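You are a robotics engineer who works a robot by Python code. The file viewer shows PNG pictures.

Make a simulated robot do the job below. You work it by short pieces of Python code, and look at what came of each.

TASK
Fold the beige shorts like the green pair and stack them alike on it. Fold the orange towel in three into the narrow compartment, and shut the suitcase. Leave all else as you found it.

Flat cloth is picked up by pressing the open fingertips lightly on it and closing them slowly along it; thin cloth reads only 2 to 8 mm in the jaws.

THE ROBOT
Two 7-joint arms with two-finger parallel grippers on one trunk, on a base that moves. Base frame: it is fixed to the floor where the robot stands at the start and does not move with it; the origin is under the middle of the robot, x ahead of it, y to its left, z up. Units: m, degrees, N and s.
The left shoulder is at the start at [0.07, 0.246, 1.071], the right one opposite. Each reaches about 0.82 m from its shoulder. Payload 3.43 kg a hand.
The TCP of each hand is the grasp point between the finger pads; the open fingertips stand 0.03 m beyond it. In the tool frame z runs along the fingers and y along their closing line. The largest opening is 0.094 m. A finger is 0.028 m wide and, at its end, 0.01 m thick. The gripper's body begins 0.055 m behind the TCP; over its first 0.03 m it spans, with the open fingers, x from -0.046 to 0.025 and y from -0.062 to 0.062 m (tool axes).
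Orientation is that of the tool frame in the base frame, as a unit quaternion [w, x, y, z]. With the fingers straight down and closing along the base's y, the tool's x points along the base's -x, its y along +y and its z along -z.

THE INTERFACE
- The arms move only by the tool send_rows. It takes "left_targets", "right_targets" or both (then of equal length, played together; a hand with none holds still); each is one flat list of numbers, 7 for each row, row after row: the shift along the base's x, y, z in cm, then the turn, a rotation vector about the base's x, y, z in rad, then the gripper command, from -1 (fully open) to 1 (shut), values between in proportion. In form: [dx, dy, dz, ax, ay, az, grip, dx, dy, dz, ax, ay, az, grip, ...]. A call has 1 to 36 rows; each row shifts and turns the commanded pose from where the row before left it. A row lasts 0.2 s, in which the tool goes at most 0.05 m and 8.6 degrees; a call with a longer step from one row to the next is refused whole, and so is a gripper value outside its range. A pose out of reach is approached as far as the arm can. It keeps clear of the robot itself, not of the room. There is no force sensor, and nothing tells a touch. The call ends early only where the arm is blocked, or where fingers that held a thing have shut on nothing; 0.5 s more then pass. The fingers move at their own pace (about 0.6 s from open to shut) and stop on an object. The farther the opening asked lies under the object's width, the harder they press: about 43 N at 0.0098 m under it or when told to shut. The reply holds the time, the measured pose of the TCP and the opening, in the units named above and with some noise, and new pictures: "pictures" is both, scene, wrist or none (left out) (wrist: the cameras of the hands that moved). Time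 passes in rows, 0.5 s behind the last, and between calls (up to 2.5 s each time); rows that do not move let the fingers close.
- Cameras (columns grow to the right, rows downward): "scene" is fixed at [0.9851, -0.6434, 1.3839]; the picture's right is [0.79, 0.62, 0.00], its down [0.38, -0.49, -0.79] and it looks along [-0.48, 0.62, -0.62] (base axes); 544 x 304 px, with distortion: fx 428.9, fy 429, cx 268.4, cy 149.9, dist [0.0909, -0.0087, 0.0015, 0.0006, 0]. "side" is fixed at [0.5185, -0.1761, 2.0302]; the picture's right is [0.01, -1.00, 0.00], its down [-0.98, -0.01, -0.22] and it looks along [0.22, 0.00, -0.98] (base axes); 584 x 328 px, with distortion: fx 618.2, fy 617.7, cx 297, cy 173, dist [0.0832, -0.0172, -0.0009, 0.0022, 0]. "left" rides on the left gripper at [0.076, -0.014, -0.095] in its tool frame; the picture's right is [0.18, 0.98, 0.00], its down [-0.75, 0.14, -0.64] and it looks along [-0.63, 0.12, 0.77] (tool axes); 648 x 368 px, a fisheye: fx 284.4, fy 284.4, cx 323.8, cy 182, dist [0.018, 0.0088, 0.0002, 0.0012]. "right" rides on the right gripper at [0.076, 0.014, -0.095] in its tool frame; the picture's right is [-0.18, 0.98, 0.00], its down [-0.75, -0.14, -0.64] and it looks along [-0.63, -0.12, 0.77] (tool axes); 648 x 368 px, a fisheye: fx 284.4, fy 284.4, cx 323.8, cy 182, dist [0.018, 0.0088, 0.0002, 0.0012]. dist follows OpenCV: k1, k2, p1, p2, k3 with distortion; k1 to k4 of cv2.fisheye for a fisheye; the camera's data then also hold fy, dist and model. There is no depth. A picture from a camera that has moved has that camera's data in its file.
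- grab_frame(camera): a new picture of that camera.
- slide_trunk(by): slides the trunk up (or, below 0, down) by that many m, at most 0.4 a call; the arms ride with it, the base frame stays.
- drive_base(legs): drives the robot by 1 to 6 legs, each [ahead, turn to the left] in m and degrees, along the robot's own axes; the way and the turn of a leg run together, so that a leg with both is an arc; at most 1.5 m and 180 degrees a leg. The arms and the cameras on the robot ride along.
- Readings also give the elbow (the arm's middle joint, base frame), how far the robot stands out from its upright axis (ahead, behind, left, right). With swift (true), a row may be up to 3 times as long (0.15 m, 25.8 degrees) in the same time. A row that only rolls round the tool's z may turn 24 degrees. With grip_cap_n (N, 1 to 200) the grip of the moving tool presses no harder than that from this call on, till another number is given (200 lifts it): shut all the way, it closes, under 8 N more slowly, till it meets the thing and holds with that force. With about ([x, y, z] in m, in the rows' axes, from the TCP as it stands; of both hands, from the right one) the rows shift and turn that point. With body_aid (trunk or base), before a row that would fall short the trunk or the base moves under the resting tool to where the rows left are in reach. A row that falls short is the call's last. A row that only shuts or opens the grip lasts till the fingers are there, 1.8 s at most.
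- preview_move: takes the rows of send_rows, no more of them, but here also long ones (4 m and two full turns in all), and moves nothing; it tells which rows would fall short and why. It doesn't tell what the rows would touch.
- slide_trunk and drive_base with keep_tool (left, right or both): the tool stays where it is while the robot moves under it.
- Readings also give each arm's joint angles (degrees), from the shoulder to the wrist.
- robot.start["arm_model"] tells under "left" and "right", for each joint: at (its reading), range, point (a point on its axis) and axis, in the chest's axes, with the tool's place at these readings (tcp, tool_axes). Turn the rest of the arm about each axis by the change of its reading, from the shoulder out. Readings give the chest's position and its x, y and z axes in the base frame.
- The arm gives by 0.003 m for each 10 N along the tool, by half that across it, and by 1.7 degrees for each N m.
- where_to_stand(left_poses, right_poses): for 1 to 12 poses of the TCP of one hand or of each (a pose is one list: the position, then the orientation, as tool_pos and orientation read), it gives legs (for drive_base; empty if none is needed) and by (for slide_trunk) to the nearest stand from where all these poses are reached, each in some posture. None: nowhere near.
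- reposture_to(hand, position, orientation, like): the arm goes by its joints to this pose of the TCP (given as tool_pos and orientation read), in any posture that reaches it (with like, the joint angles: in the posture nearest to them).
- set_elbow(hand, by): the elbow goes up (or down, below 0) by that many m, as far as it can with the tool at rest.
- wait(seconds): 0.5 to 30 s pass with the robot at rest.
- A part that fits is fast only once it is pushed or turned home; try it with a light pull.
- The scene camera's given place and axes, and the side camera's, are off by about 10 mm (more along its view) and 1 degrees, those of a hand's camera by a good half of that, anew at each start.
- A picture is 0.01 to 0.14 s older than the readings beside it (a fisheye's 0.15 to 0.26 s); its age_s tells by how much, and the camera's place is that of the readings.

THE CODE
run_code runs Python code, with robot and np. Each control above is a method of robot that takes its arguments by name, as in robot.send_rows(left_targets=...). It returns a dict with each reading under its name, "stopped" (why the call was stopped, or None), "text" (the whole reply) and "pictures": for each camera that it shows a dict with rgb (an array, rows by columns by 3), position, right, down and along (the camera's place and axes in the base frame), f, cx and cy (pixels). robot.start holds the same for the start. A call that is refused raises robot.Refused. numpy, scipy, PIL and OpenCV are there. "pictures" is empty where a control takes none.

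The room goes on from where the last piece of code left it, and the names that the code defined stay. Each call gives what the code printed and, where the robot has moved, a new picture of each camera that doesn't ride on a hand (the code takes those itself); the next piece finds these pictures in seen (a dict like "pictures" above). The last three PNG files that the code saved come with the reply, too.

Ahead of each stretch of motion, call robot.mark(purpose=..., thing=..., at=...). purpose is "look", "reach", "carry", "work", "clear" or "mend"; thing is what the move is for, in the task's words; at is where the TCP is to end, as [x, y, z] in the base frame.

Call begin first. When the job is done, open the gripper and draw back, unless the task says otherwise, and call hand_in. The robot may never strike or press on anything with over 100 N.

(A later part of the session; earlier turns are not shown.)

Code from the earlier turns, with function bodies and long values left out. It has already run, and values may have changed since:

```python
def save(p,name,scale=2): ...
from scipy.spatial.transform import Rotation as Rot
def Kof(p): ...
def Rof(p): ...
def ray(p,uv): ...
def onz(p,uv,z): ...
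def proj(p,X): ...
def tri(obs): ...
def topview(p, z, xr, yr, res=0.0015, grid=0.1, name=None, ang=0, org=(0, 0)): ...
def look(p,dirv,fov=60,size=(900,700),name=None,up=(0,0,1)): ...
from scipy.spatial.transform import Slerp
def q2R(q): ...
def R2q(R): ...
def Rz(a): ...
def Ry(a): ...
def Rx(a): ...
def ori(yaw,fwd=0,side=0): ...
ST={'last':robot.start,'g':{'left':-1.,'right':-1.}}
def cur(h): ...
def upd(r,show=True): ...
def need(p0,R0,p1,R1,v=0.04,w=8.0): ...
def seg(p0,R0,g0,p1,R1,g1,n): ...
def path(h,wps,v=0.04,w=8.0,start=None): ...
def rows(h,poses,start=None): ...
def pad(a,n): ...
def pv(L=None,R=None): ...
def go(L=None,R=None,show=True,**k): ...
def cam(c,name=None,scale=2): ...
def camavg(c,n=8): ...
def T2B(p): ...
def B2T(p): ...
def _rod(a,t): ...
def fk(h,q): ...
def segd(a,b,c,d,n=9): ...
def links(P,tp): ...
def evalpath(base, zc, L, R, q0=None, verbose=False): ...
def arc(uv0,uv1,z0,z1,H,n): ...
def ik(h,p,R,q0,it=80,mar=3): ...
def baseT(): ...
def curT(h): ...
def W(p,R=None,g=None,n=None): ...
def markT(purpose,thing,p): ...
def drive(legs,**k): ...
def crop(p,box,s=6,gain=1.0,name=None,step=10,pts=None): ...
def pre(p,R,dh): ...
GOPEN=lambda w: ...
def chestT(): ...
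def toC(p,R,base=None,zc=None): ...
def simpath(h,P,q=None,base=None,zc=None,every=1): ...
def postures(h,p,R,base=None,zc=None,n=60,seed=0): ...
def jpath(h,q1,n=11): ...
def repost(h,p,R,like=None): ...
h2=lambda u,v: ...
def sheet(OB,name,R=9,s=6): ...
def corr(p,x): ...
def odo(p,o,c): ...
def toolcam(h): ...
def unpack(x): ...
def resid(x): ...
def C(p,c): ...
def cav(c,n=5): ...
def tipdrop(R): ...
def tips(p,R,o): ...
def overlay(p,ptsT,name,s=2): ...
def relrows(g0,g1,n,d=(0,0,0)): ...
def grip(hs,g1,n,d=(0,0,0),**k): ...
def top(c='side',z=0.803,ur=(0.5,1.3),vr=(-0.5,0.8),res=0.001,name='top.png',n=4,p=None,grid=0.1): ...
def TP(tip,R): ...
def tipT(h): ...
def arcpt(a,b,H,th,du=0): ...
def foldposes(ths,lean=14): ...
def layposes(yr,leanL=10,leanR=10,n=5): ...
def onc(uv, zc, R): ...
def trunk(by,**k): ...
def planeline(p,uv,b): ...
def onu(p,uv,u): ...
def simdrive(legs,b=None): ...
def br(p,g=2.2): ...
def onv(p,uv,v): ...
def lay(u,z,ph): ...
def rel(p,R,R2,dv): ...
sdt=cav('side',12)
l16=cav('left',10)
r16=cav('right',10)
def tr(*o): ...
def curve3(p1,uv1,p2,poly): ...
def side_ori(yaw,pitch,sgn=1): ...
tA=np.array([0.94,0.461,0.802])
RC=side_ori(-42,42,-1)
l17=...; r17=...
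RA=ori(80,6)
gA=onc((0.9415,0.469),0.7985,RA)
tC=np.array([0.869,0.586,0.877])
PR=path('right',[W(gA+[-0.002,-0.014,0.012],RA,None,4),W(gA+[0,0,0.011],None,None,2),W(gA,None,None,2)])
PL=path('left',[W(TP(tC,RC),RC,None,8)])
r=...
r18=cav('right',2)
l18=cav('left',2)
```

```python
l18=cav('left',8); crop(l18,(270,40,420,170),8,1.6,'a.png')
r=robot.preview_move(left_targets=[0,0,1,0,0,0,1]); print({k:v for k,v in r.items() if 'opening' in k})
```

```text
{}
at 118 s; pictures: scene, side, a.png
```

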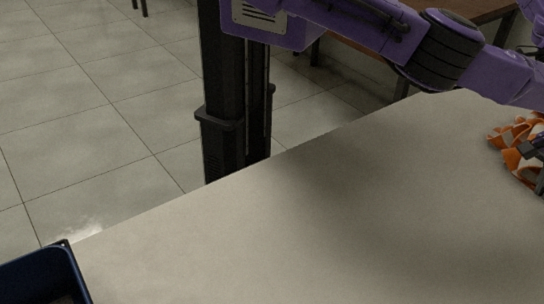

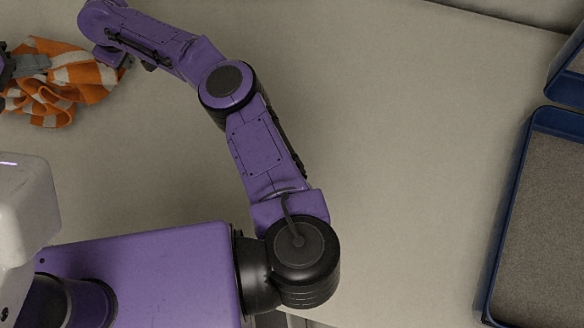

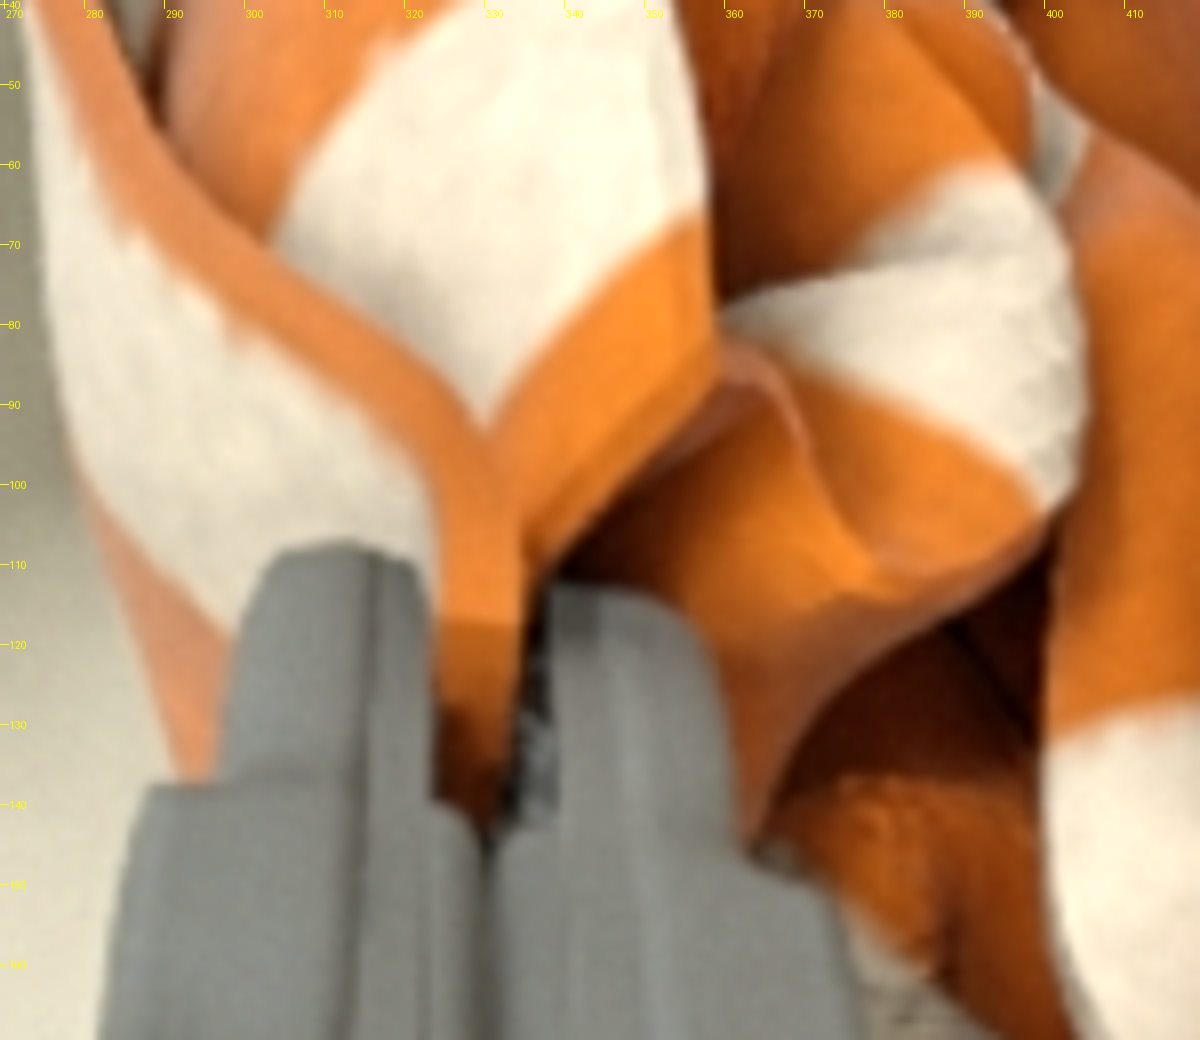

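```python
markT('mend','orange towel',curT('left')[0])
pl,Rl=curT('left'); ax=Rl.apply([0,0,1])
PL=path('left',[W(pl+[0,0,0.001],None,GOPEN(0.016),2),W(pl-0.006*ax+[0,0,0.002],None,None,2),W(pl-0.007*ax+[0,0,0.003],None,1,2),W(None,None,1,1)])
go(PL)
l18=cav('left',4); crop(l18,(240,20,450,190),6,1.6,'a.png')
```

```text
t 121.4 stopped None base [0.4716, 0.0564, 9.4] chest z 1.2464
  left [0.9797, 0.3533, 0.9102] [0.117, -0.252, 0.878, -0.39] open 0.0023 J [86.8, 56.2, 59.4, 90.1, -22.6, -30.8, 15.6] elb [0.64, 0.566, 1.221]
  right [1.0312, 0.197, 0.8338] [0.049, -0.534, 0.843, 0.031] open 0.0057 J [70.9, -6.0, 76.7, 39.6, -72.8, -72.9, 13.4] elb [0.834, -0.071, 1.147]
  err left [-0.0011  0.     -0.0004] 0.1
at 121 s; pictures: scene, side, a.png
```

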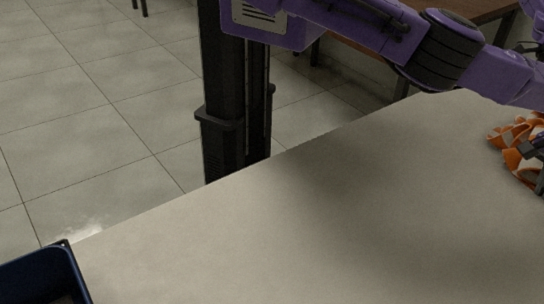

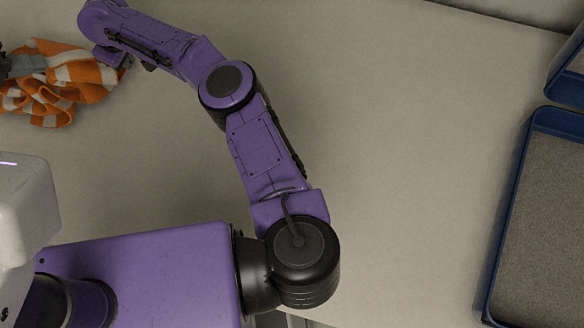

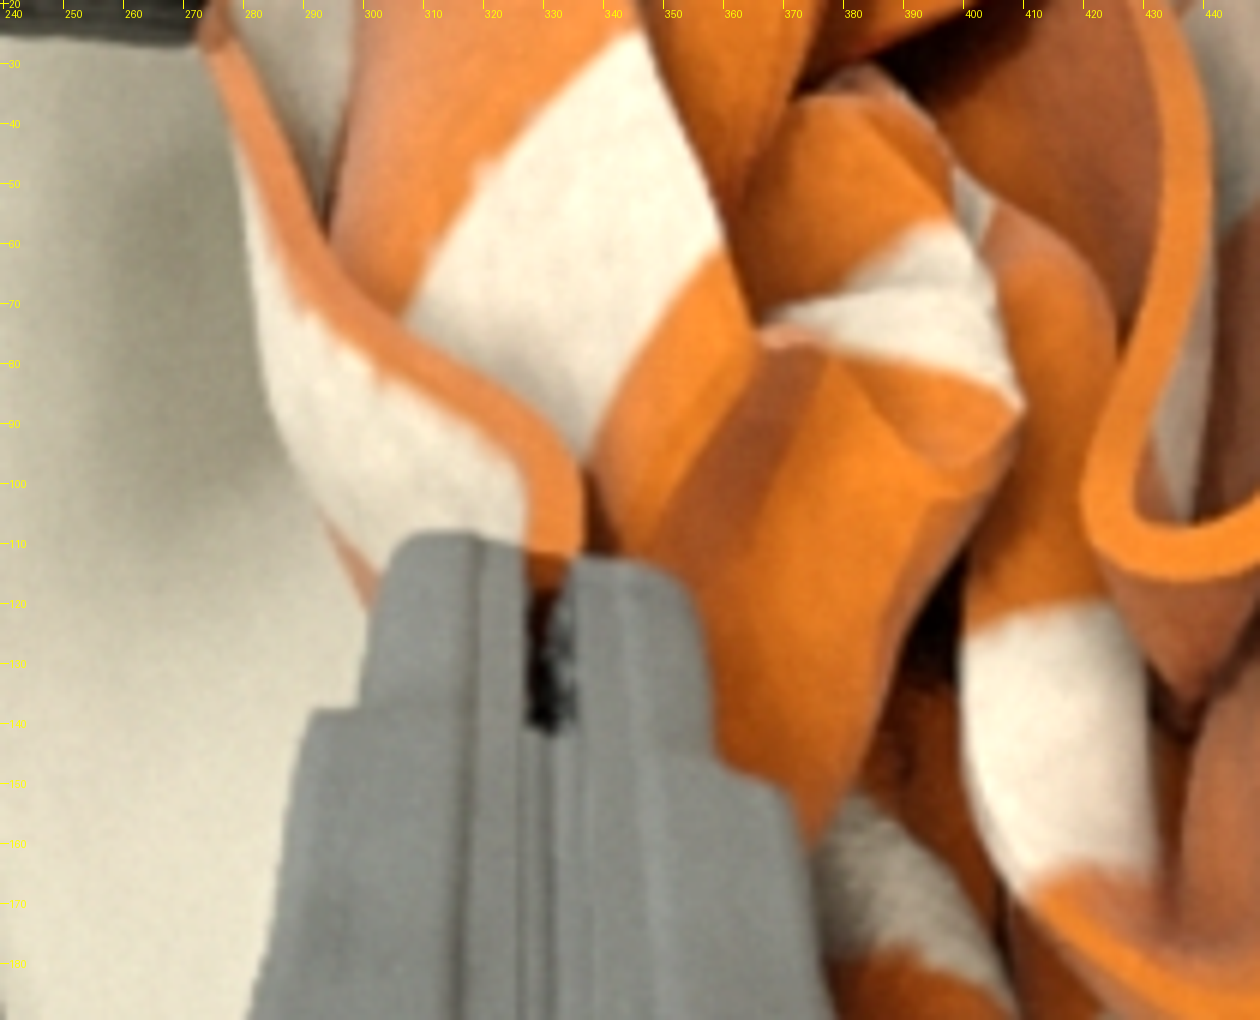

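```python
def rel2T(a,l,z): b=baseT(); p=Rz(b[2]).apply([a,l,0]); return np.array([b[0]+p[0],b[1]+p[1],z])
def relR(R): return Rz(baseT()[2])*R
RHl=Ry(-25)*ori(90,-38); RHr=Ry(-25)*ori(90,20)
pl,Rl=curT('left'); pr,Rr=curT('right')
RmL=Slerp([0,1],Rot.concatenate([Rl,relR(RHl)]))(0.7); RmR=Slerp([0,1],Rot.concatenate([Rr,relR(RHr)]))(0.5)
PL=path('left',[W(pl+[0,0.005,0.04],None,None,3),W(TP(rel2T(0.55,0.19,1.10),RmL),RmL,None,7),W(TP(rel2T(0.55,0.15,1.37),relR(RHl)),relR(RHl),None,8)])
PR=path('right',[W(pr+[0,-0.02,0.07],None,None,3),W(TP(rel2T(0.55,-0.03,1.10),RmR),RmR,None,7),W(TP(rel2T(0.55,-0.09,1.37),relR(RHr)),relR(RHr),None,8)])
r=pv(PL,PR); simpath('left',PL,every=6); simpath('right',PR,every=6)
if 'every row' in r['text']:
    markT('work','orange towel',B2T(PL[-1][0])); go(PL,PR)
    r19=cav('right',2); save(r19,'right.png'); l19=cav('left',2); save(l19,'left.png')
```

```text
rows 18 every row is in reach
0 0.0 [ 90.  58.  58.  92. -24. -31.  18.] elb [ 0.25  0.48 -0.02]
6 0.0 [120.  61.  42. 105. -28. -36.  60.] elb [0.22 0.49 0.06]
12 0.0 [150.  54.  35. 105. -17. -51. 102.] elb [0.18 0.47 0.15]
17 0.0 [158.  40.  41.  87.   2. -73. 125.] elb [0.18 0.42 0.21]
0 0.0 [ 74.  -2.  77.  48. -72. -75.  18.] elb [ 0.35 -0.21 -0.08]
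6 0.0 [ 93.  21.  81.  86. -69. -84.  24.] elb [ 0.35 -0.32  0.01]
12 0.0 [109.  35.  93.  97. -55. -96.  11.] elb [ 0.31 -0.39  0.08]
17 0.0 [ 120.   35.  102.   83.  -40. -109.   -4.] elb [ 0.29 -0.39  0.13]
t 126.1 stopped None base [0.4716, 0.0564, 9.4] chest z 1.2456
  left [0.9776, 0.3115, 1.3907] [0.05, 0.657, -0.65, 0.378] open 0.0015 J [158.1, 39.9, 40.6, 86.4, 2.3, -72.8, 124.1] elb [0.577, 0.499, 1.455]
  right [1.0193, 0.0446, 1.3907] [-0.268, 0.757, -0.596, 0.011] open 0.0053 J [118.6, 35.4, 103.2, 83.7, -40.2, -110.6, -3.1] elb [0.821, -0.279, 1.3729]
  err left [ 0.0008  0.0007 -0.0007] 0.4
  err right [ 0.0005 -0.0008 -0.0048] 0.6
at 127 s; pictures: scene, side, right.png, left.png
```

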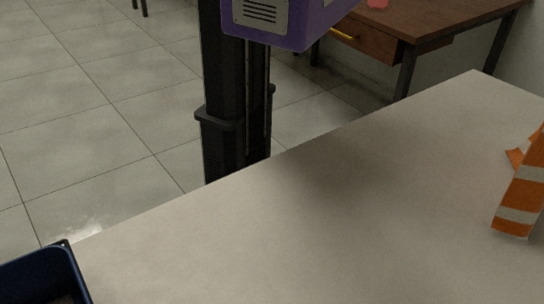

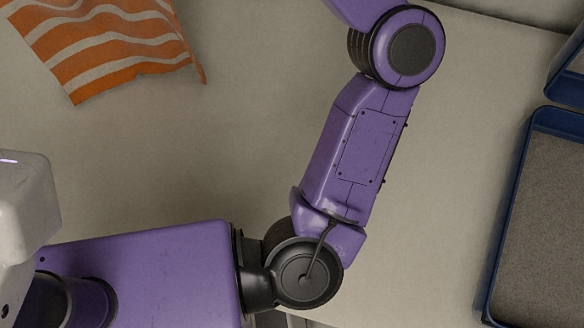

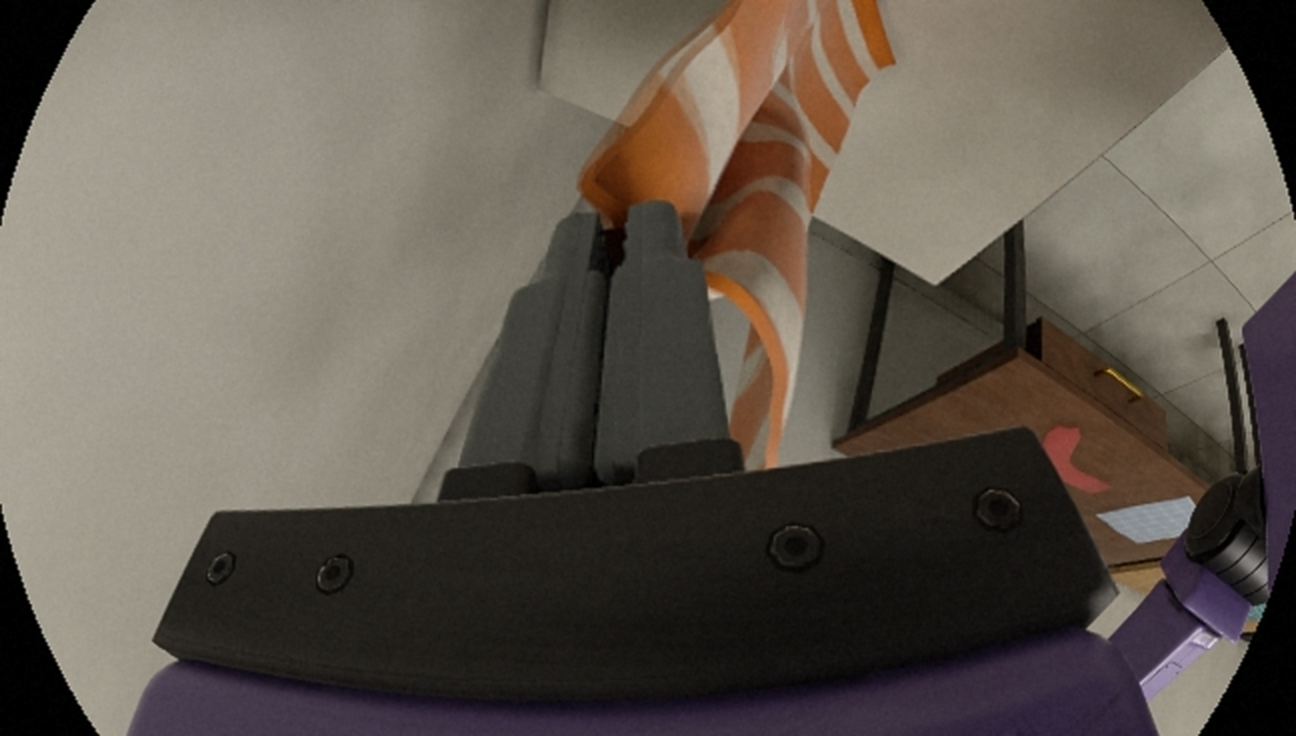

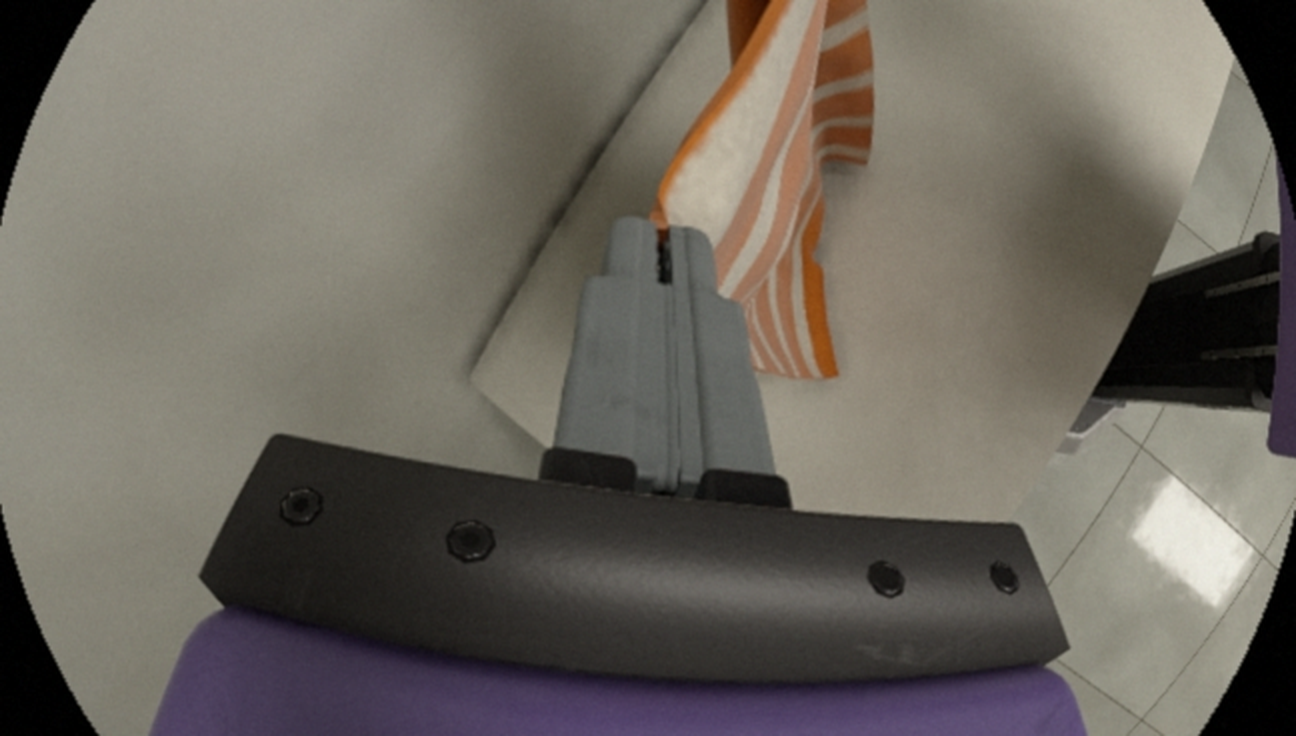

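```python
s19=cav('scene',4); sd19=cav('side',4)
crop(s19,(450,100,544,260),6,1.5,'a.png'); crop(sd19,(0,0,230,120),5,1.5,'b.png')
tr((sd19,(75,106)),(l19,h2(838,377)),(s19,(506,150)))
tr((sd19,(75,106)),(r19,h2(896,65)))
tr((sd19,(207,84)),(s19,(491,229)),(l19,h2(868,163)))
print(tipT('left'),tipT('right'))
```

```text
[0.8174 0.5411 0.8079] [0.0024, 0.0013, 0.0025]
[0.8156 0.5375 0.8124] [0.0009, 0.0009]
[0.9342 0.2941 0.81  ] [0.0054, 0.0035, 0.0079]
[0.8748 0.5503 1.3694] [0.9763 0.3311 1.365 ]
at 131 s; pictures: a.png, b.png
```

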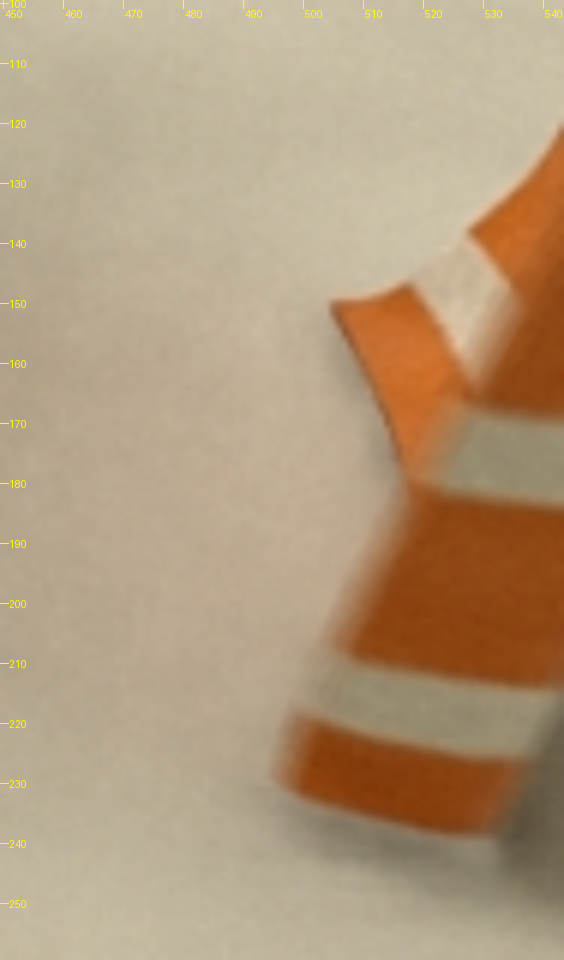

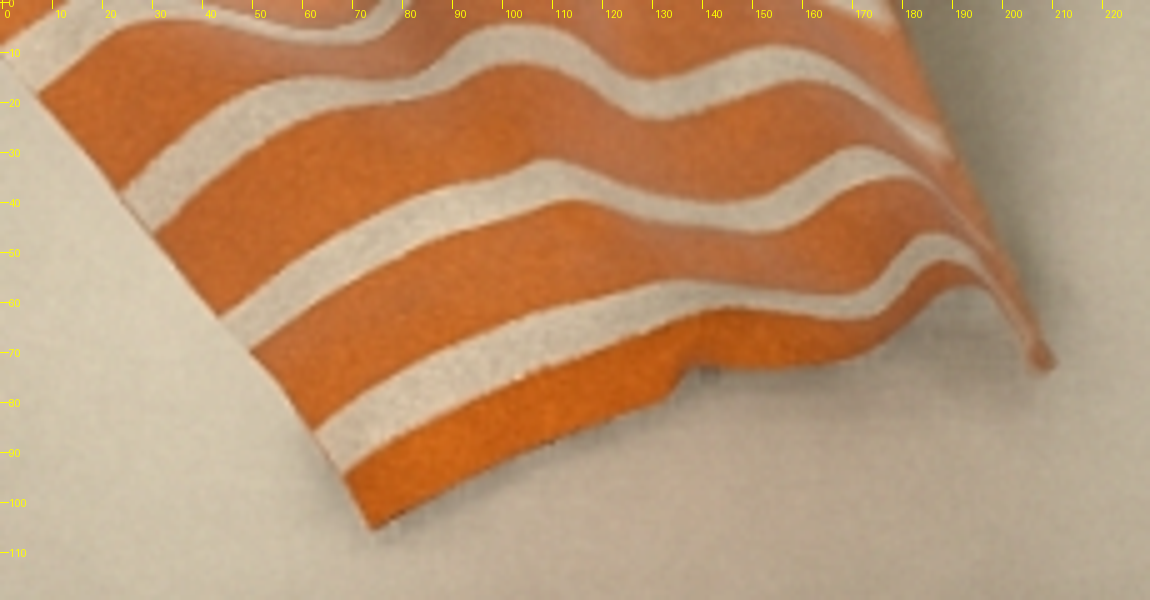

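```python
def hang(a,z,ph,w,c=0.0,ll=38,lr=20):
    Rl=relR(Ry(-ph)*ori(90,-ll)); Rr=relR(Ry(-ph)*ori(90,lr))
    return (TP(rel2T(a,c+w/2,z),Rl),Rl),(TP(rel2T(a,c-w/2,z),Rr),Rr)
a,b=hang(0.60,1.435,35,0.285,0.015)
PL=path('left',[W(*a,None,5)]); PR=path('right',[W(*b,None,5)])
r=pv(PL,PR)
if 'every row' in r['text']:
    go(PL,PR); drive([[0,-25]])
    r19=cav('right',1); save(r19,'right.png'); l19=cav('left',1); save(l19,'left.png'); print(tipT('left'),tipT('right'))
```

```text
rows 5 every row is in reach
t 132.4 stopped None base [0.4716, 0.0564, 9.4] chest z 1.2455
  left [1.0219, 0.3239, 1.4546] [0.012, -0.625, 0.658, -0.42] open 0.0015 J [153.4, 33.1, 44.4, 69.6, 4.7, -75.7, 118.1] elb [0.606, 0.473, 1.463]
  right [1.0709, 0.0167, 1.4584] [-0.334, 0.753, -0.563, 0.064] open 0.0053 J [120.5, 31.7, 107.7, 69.2, -47.1, -110.3, -16.9] elb [0.82, -0.263, 1.386]
  err left [ 0.0005 -0.0019  0.0002] 0.5
  err right [0.0008 0.0009 0.0003] 0.7
t 135.0 stopped None base [0.4715, 0.0611, -15.5] chest z 1.2456
  left [1.0825, 0.066, 1.4548] [-0.077, -0.468, 0.776, -0.416] open 0.0015 J [153.8, 33.3, 44.1, 70.2, 4.3, -74.7, 118.0] elb [0.769, 0.378, 1.463]
  right [0.9968, -0.2333, 1.459] [0.312, -0.611, 0.715, -0.136] open 0.0053 J [120.6, 31.6, 107.4, 69.1, -47.2, -110.3, -16.8] elb [0.65, -0.38, 1.387]
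baseT [0.4377 0.1856 0.1   ] stands [0.62, 0.27, 0.47, 0.45]
[1.0385 0.3361 1.4355] [1.039  0.0537 1.4359]
at 136 s; pictures: scene, side, right.png, left.png
```

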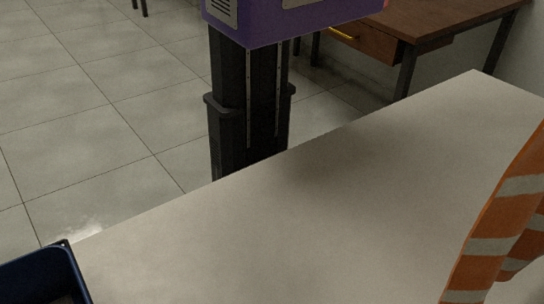

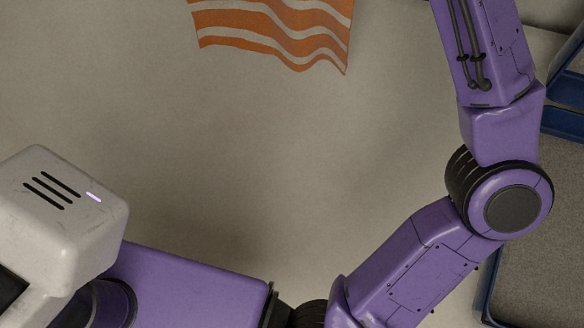

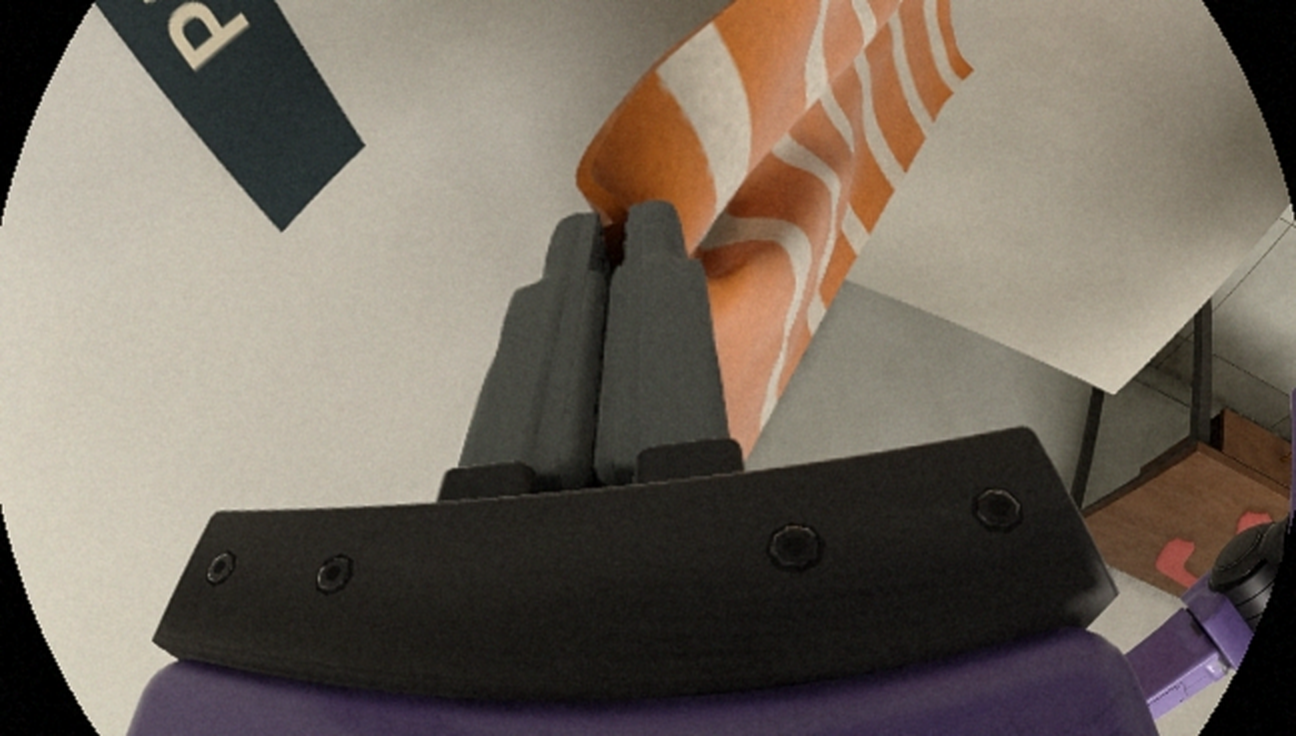

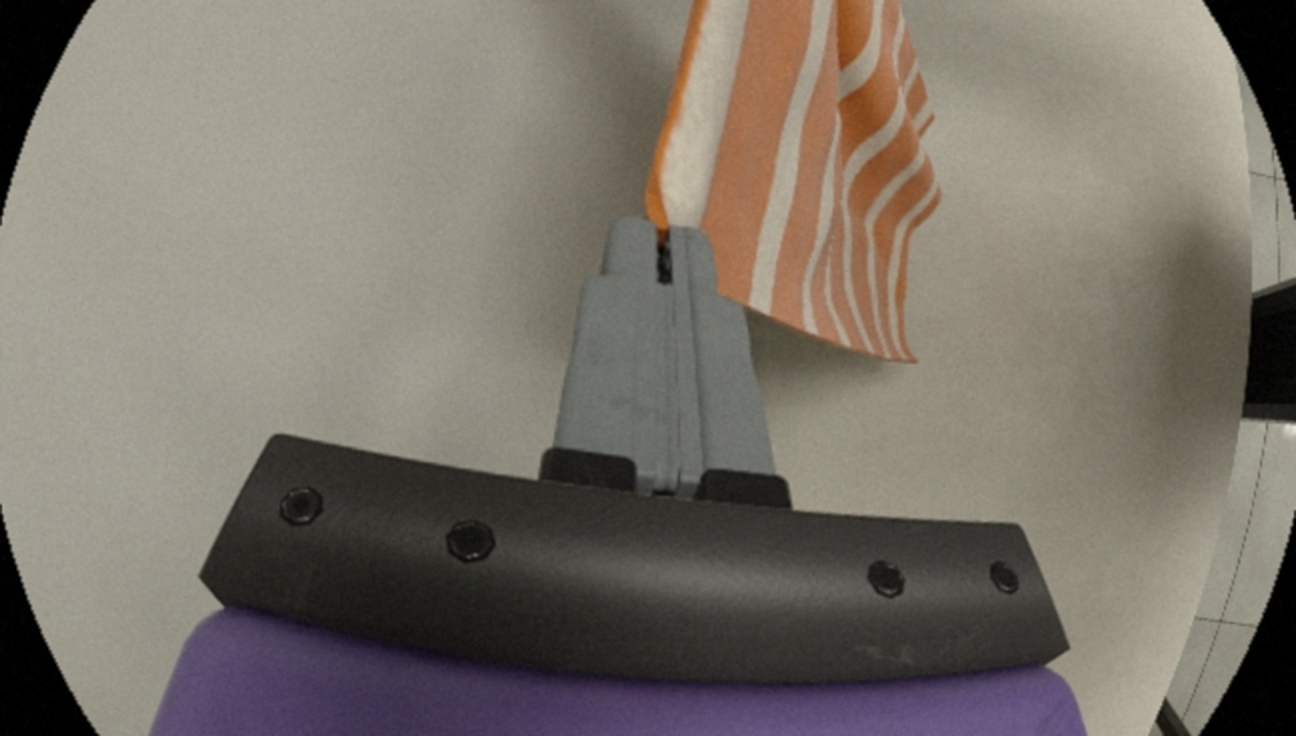

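```python
l19=cav('left',1); r19=cav('right',1); sd19=cav('side',1); s19=cav('scene',1)
ln=np.linspace(tipT('left'),tipT('right'),15)
overlay(l19,np.vstack([ln,ln-[0,0,0.03]]),'a.png'); overlay(r19,np.vstack([ln,ln-[0,0,0.03]]),'b.png')
top(p=sd19,z=0.84,ur=(0.8,1.3),vr=(-0.1,0.5),res=0.0008)
```

```text
at 139 s; pictures: a.png, b.png, top.png
```

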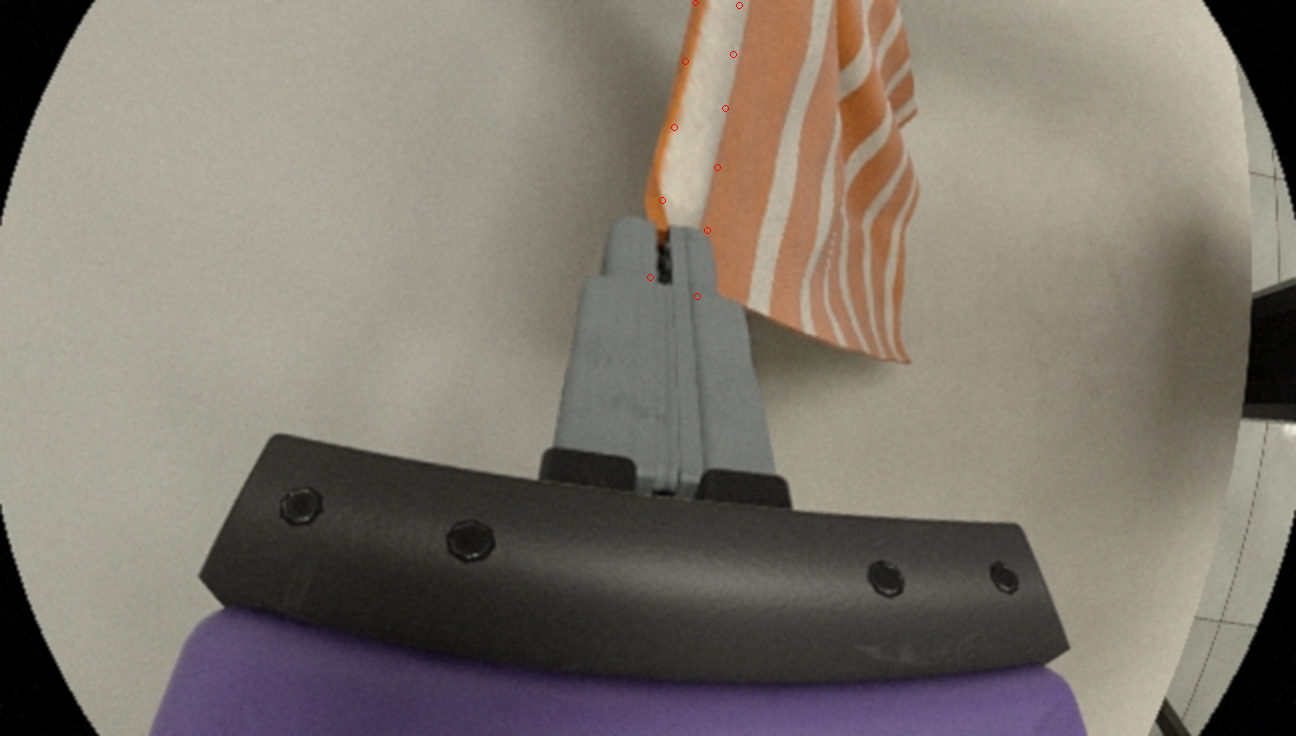

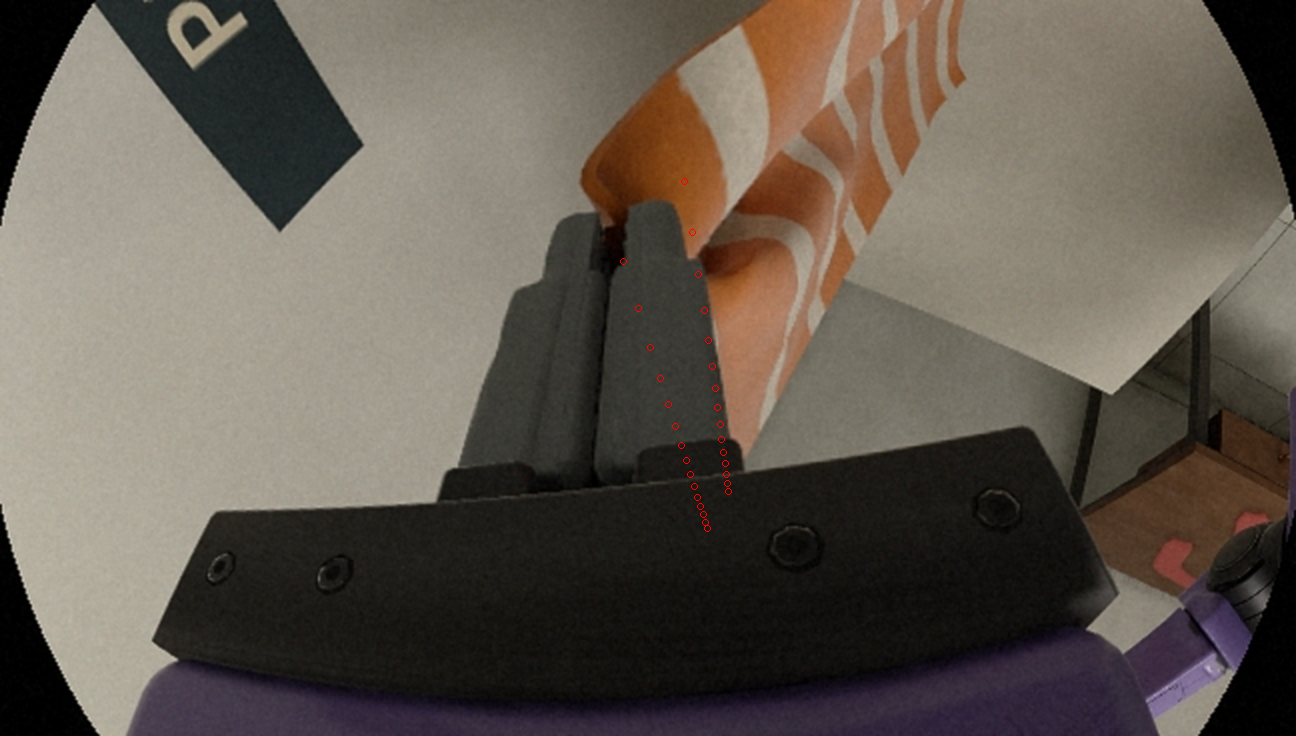

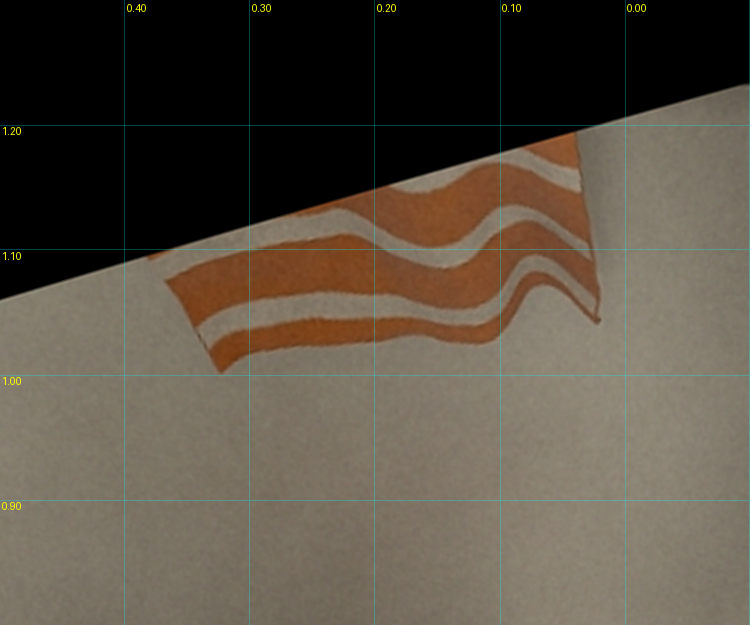

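```python
bu=baseT()[0]
keys=[(1.125,1.415,42,4),(1.08,1.37,38,3),(0.89,1.25,20,8),(0.775,1.15,2,6),(0.742,1.04,-10,5)]
def hp(keys,w=0.282,c=0.0095):
    hs=[hang(k[0]-bu,k[1],k[2],w,c) for k in keys]
    return path('left',[W(*h[0],None,k[3]) for h,k in zip(hs,keys)]),path('right',[W(*h[1],None,k[3]) for h,k in zip(hs,keys)])
PL,PR=hp(keys); r=pv(PL,PR); simpath('left',PL,every=5); simpath('right',PR,every=5)
```

```text
rows 26 every row is in reach
0 0.0 [150.  32.  45.  67.   4. -73. 115.] elb [0.22 0.38 0.21]
5 0.0 [145.  32.  45.  68.   0. -64. 107.] elb [0.23 0.38 0.2 ]
10 0.0 [161.  45.  34.  99.  -6. -58. 116.] elb [0.16 0.44 0.2 ]
15 0.0 [167.  65.  34. 123. -21. -64. 139.] elb [0.13 0.5  0.13]
20 0.0 [167.  83.  28. 139. -30. -76. 159.] elb [0.11 0.53 0.04]
25 0.0 [153.  83.  18. 141. -40. -67. 152.] elb [0.11 0.53 0.03]
0 0.0 [ 119.   30.  108.   66.  -51. -107.  -21.] elb [ 0.3  -0.37  0.14]
5 0.0 [112.  32. 108.  69. -60. -98. -26.] elb [ 0.31 -0.37  0.11]
10 0.0 [ 111.   48.  105.   99.  -50. -102.   -8.] elb [ 0.27 -0.44  0.08]
15 0.0 [ 110.   60.  103.  122.  -40. -101.    5.] elb [ 0.23 -0.48  0.06]
20 0.0 [105.  69.  98. 137. -35. -98.  10.] elb [ 0.2  -0.51  0.04]
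25 0.0 [ 91.  70.  89. 140. -48. -88.   5.] elb [ 0.19 -0.51  0.  ]
at 142 s; pictures: scene, side
```

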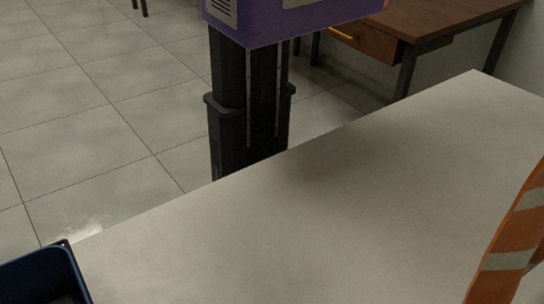

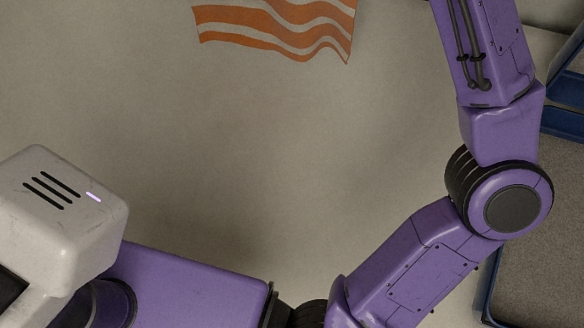

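```python
markT('work','orange towel',B2T(PL[-1][0])); go(PL,PR)
r20=cav('right',1); save(r20,'right.png'); l20=cav('left',1); save(l20,'left.png')
sd20=top(ur=(0.55,1.3),vr=(-0.2,0.6),res=0.0008)
```

```text
t 147.7 stopped None base [0.4715, 0.0611, -15.6] chest z 1.2487
  left [0.8136, 0.1402, 1.0628] [-0.307, -0.594, 0.732, -0.133] open 0.0015 J [140.6, 87.0, 30.6, 140.7, -42.5, -69.8, 154.3] elb [0.719, 0.544, 1.256]
  right [0.7295, -0.159, 1.0667] [0.09, -0.582, 0.79, 0.169] open 0.0053 J [89.9, 70.4, 88.9, 140.6, -49.7, -87.5, 5.1] elb [0.522, -0.485, 1.248]
  err left [-0.0002 -0.0013 -0.0005] 0.3
  err right [-0.0021 -0.0009 -0.0011] 0.7
at 149 s; pictures: scene, side, right.png, left.png, top.png
```

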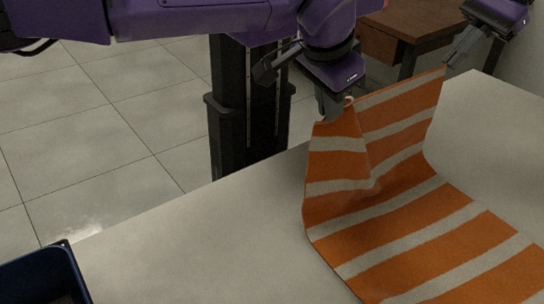

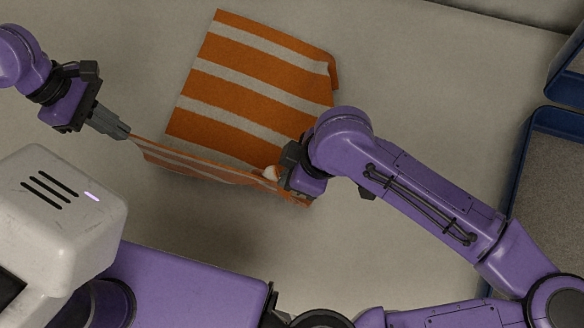

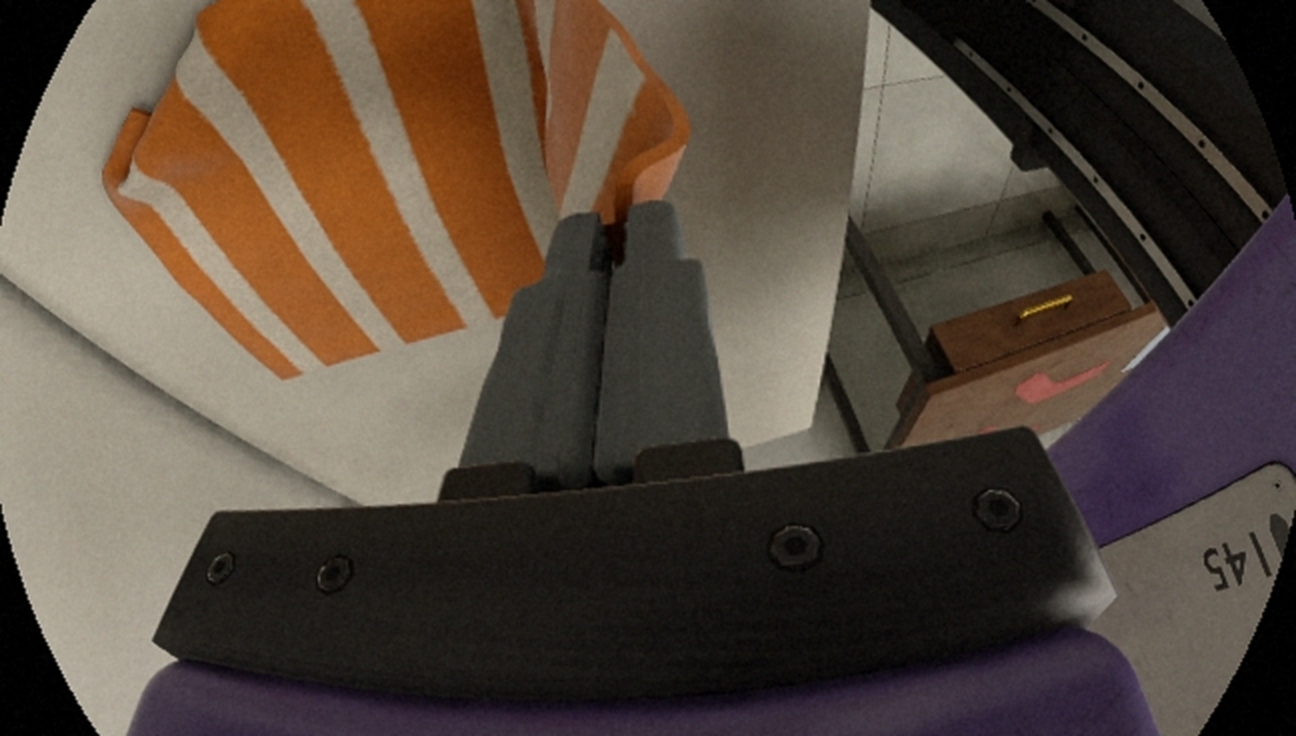

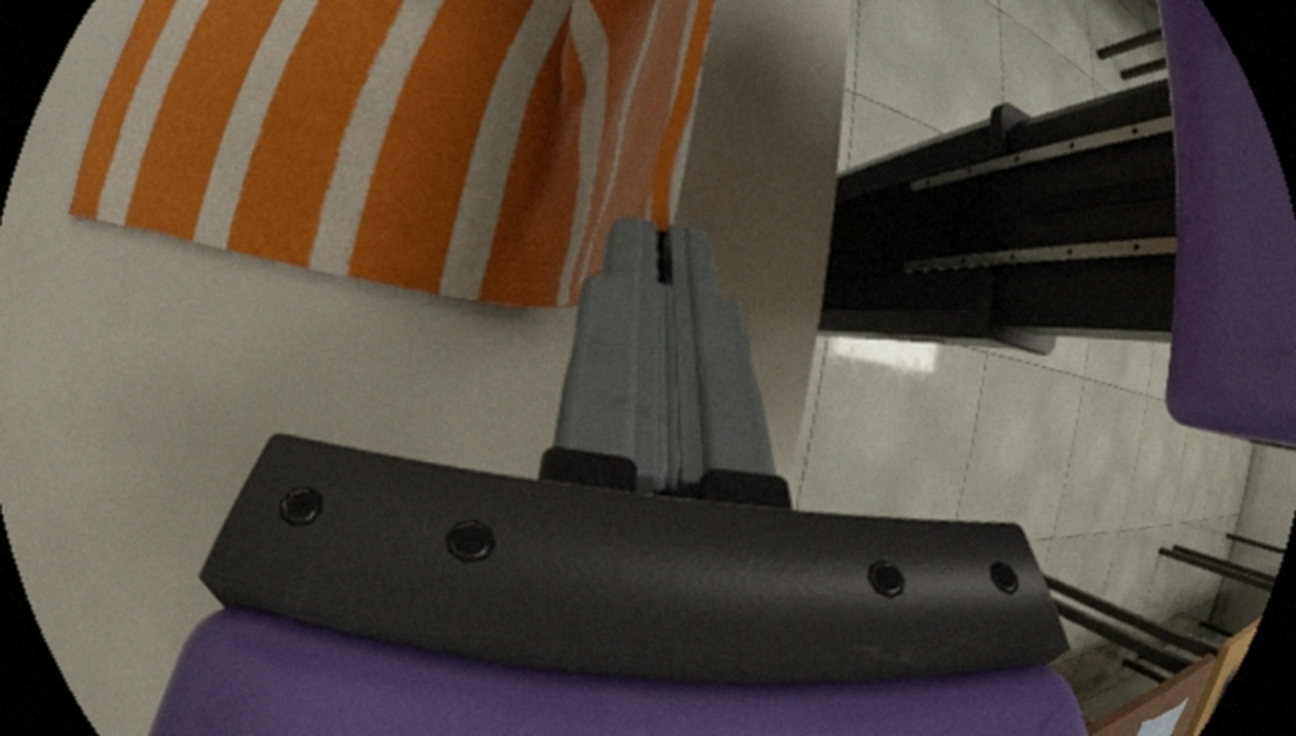

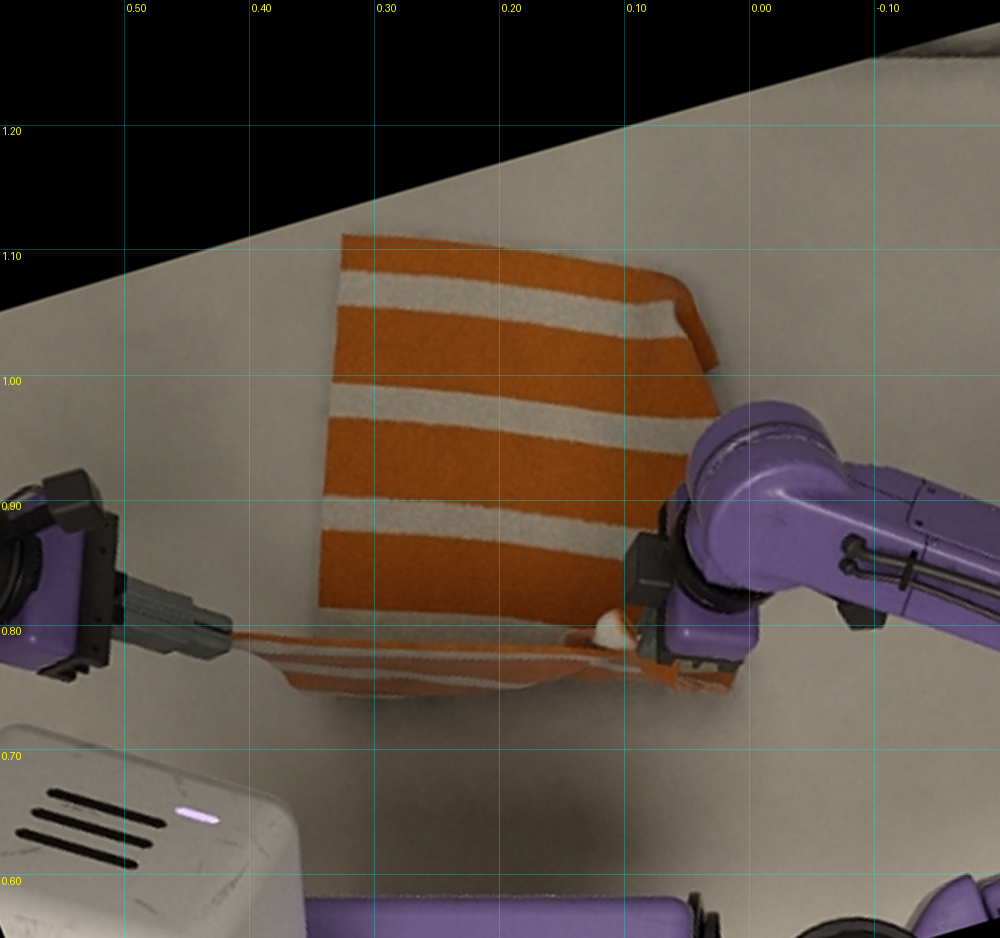

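```python
s20=cav('scene',6); r20=cav('right',6)
crop(s20,(290,50,470,260),5,1.7,'a.png',20); crop(r20,(35,0,150,130),8,1.5,'b.png'); crop(sd20,(240,130,330,220),9,1.6,'c.png')
tr((sd20,(339,88.5)),(r20,h2(133,109)))
tr((sd20,(334,56)),(r20,h2(105,178)))
```

```text
[1.0086 0.0234 0.8051] [0.0001, 0.0001]
[1.0804 0.0541 0.7944] [0.0004, 0.0004]
at 149 s; pictures: a.png, b.png, c.png
```

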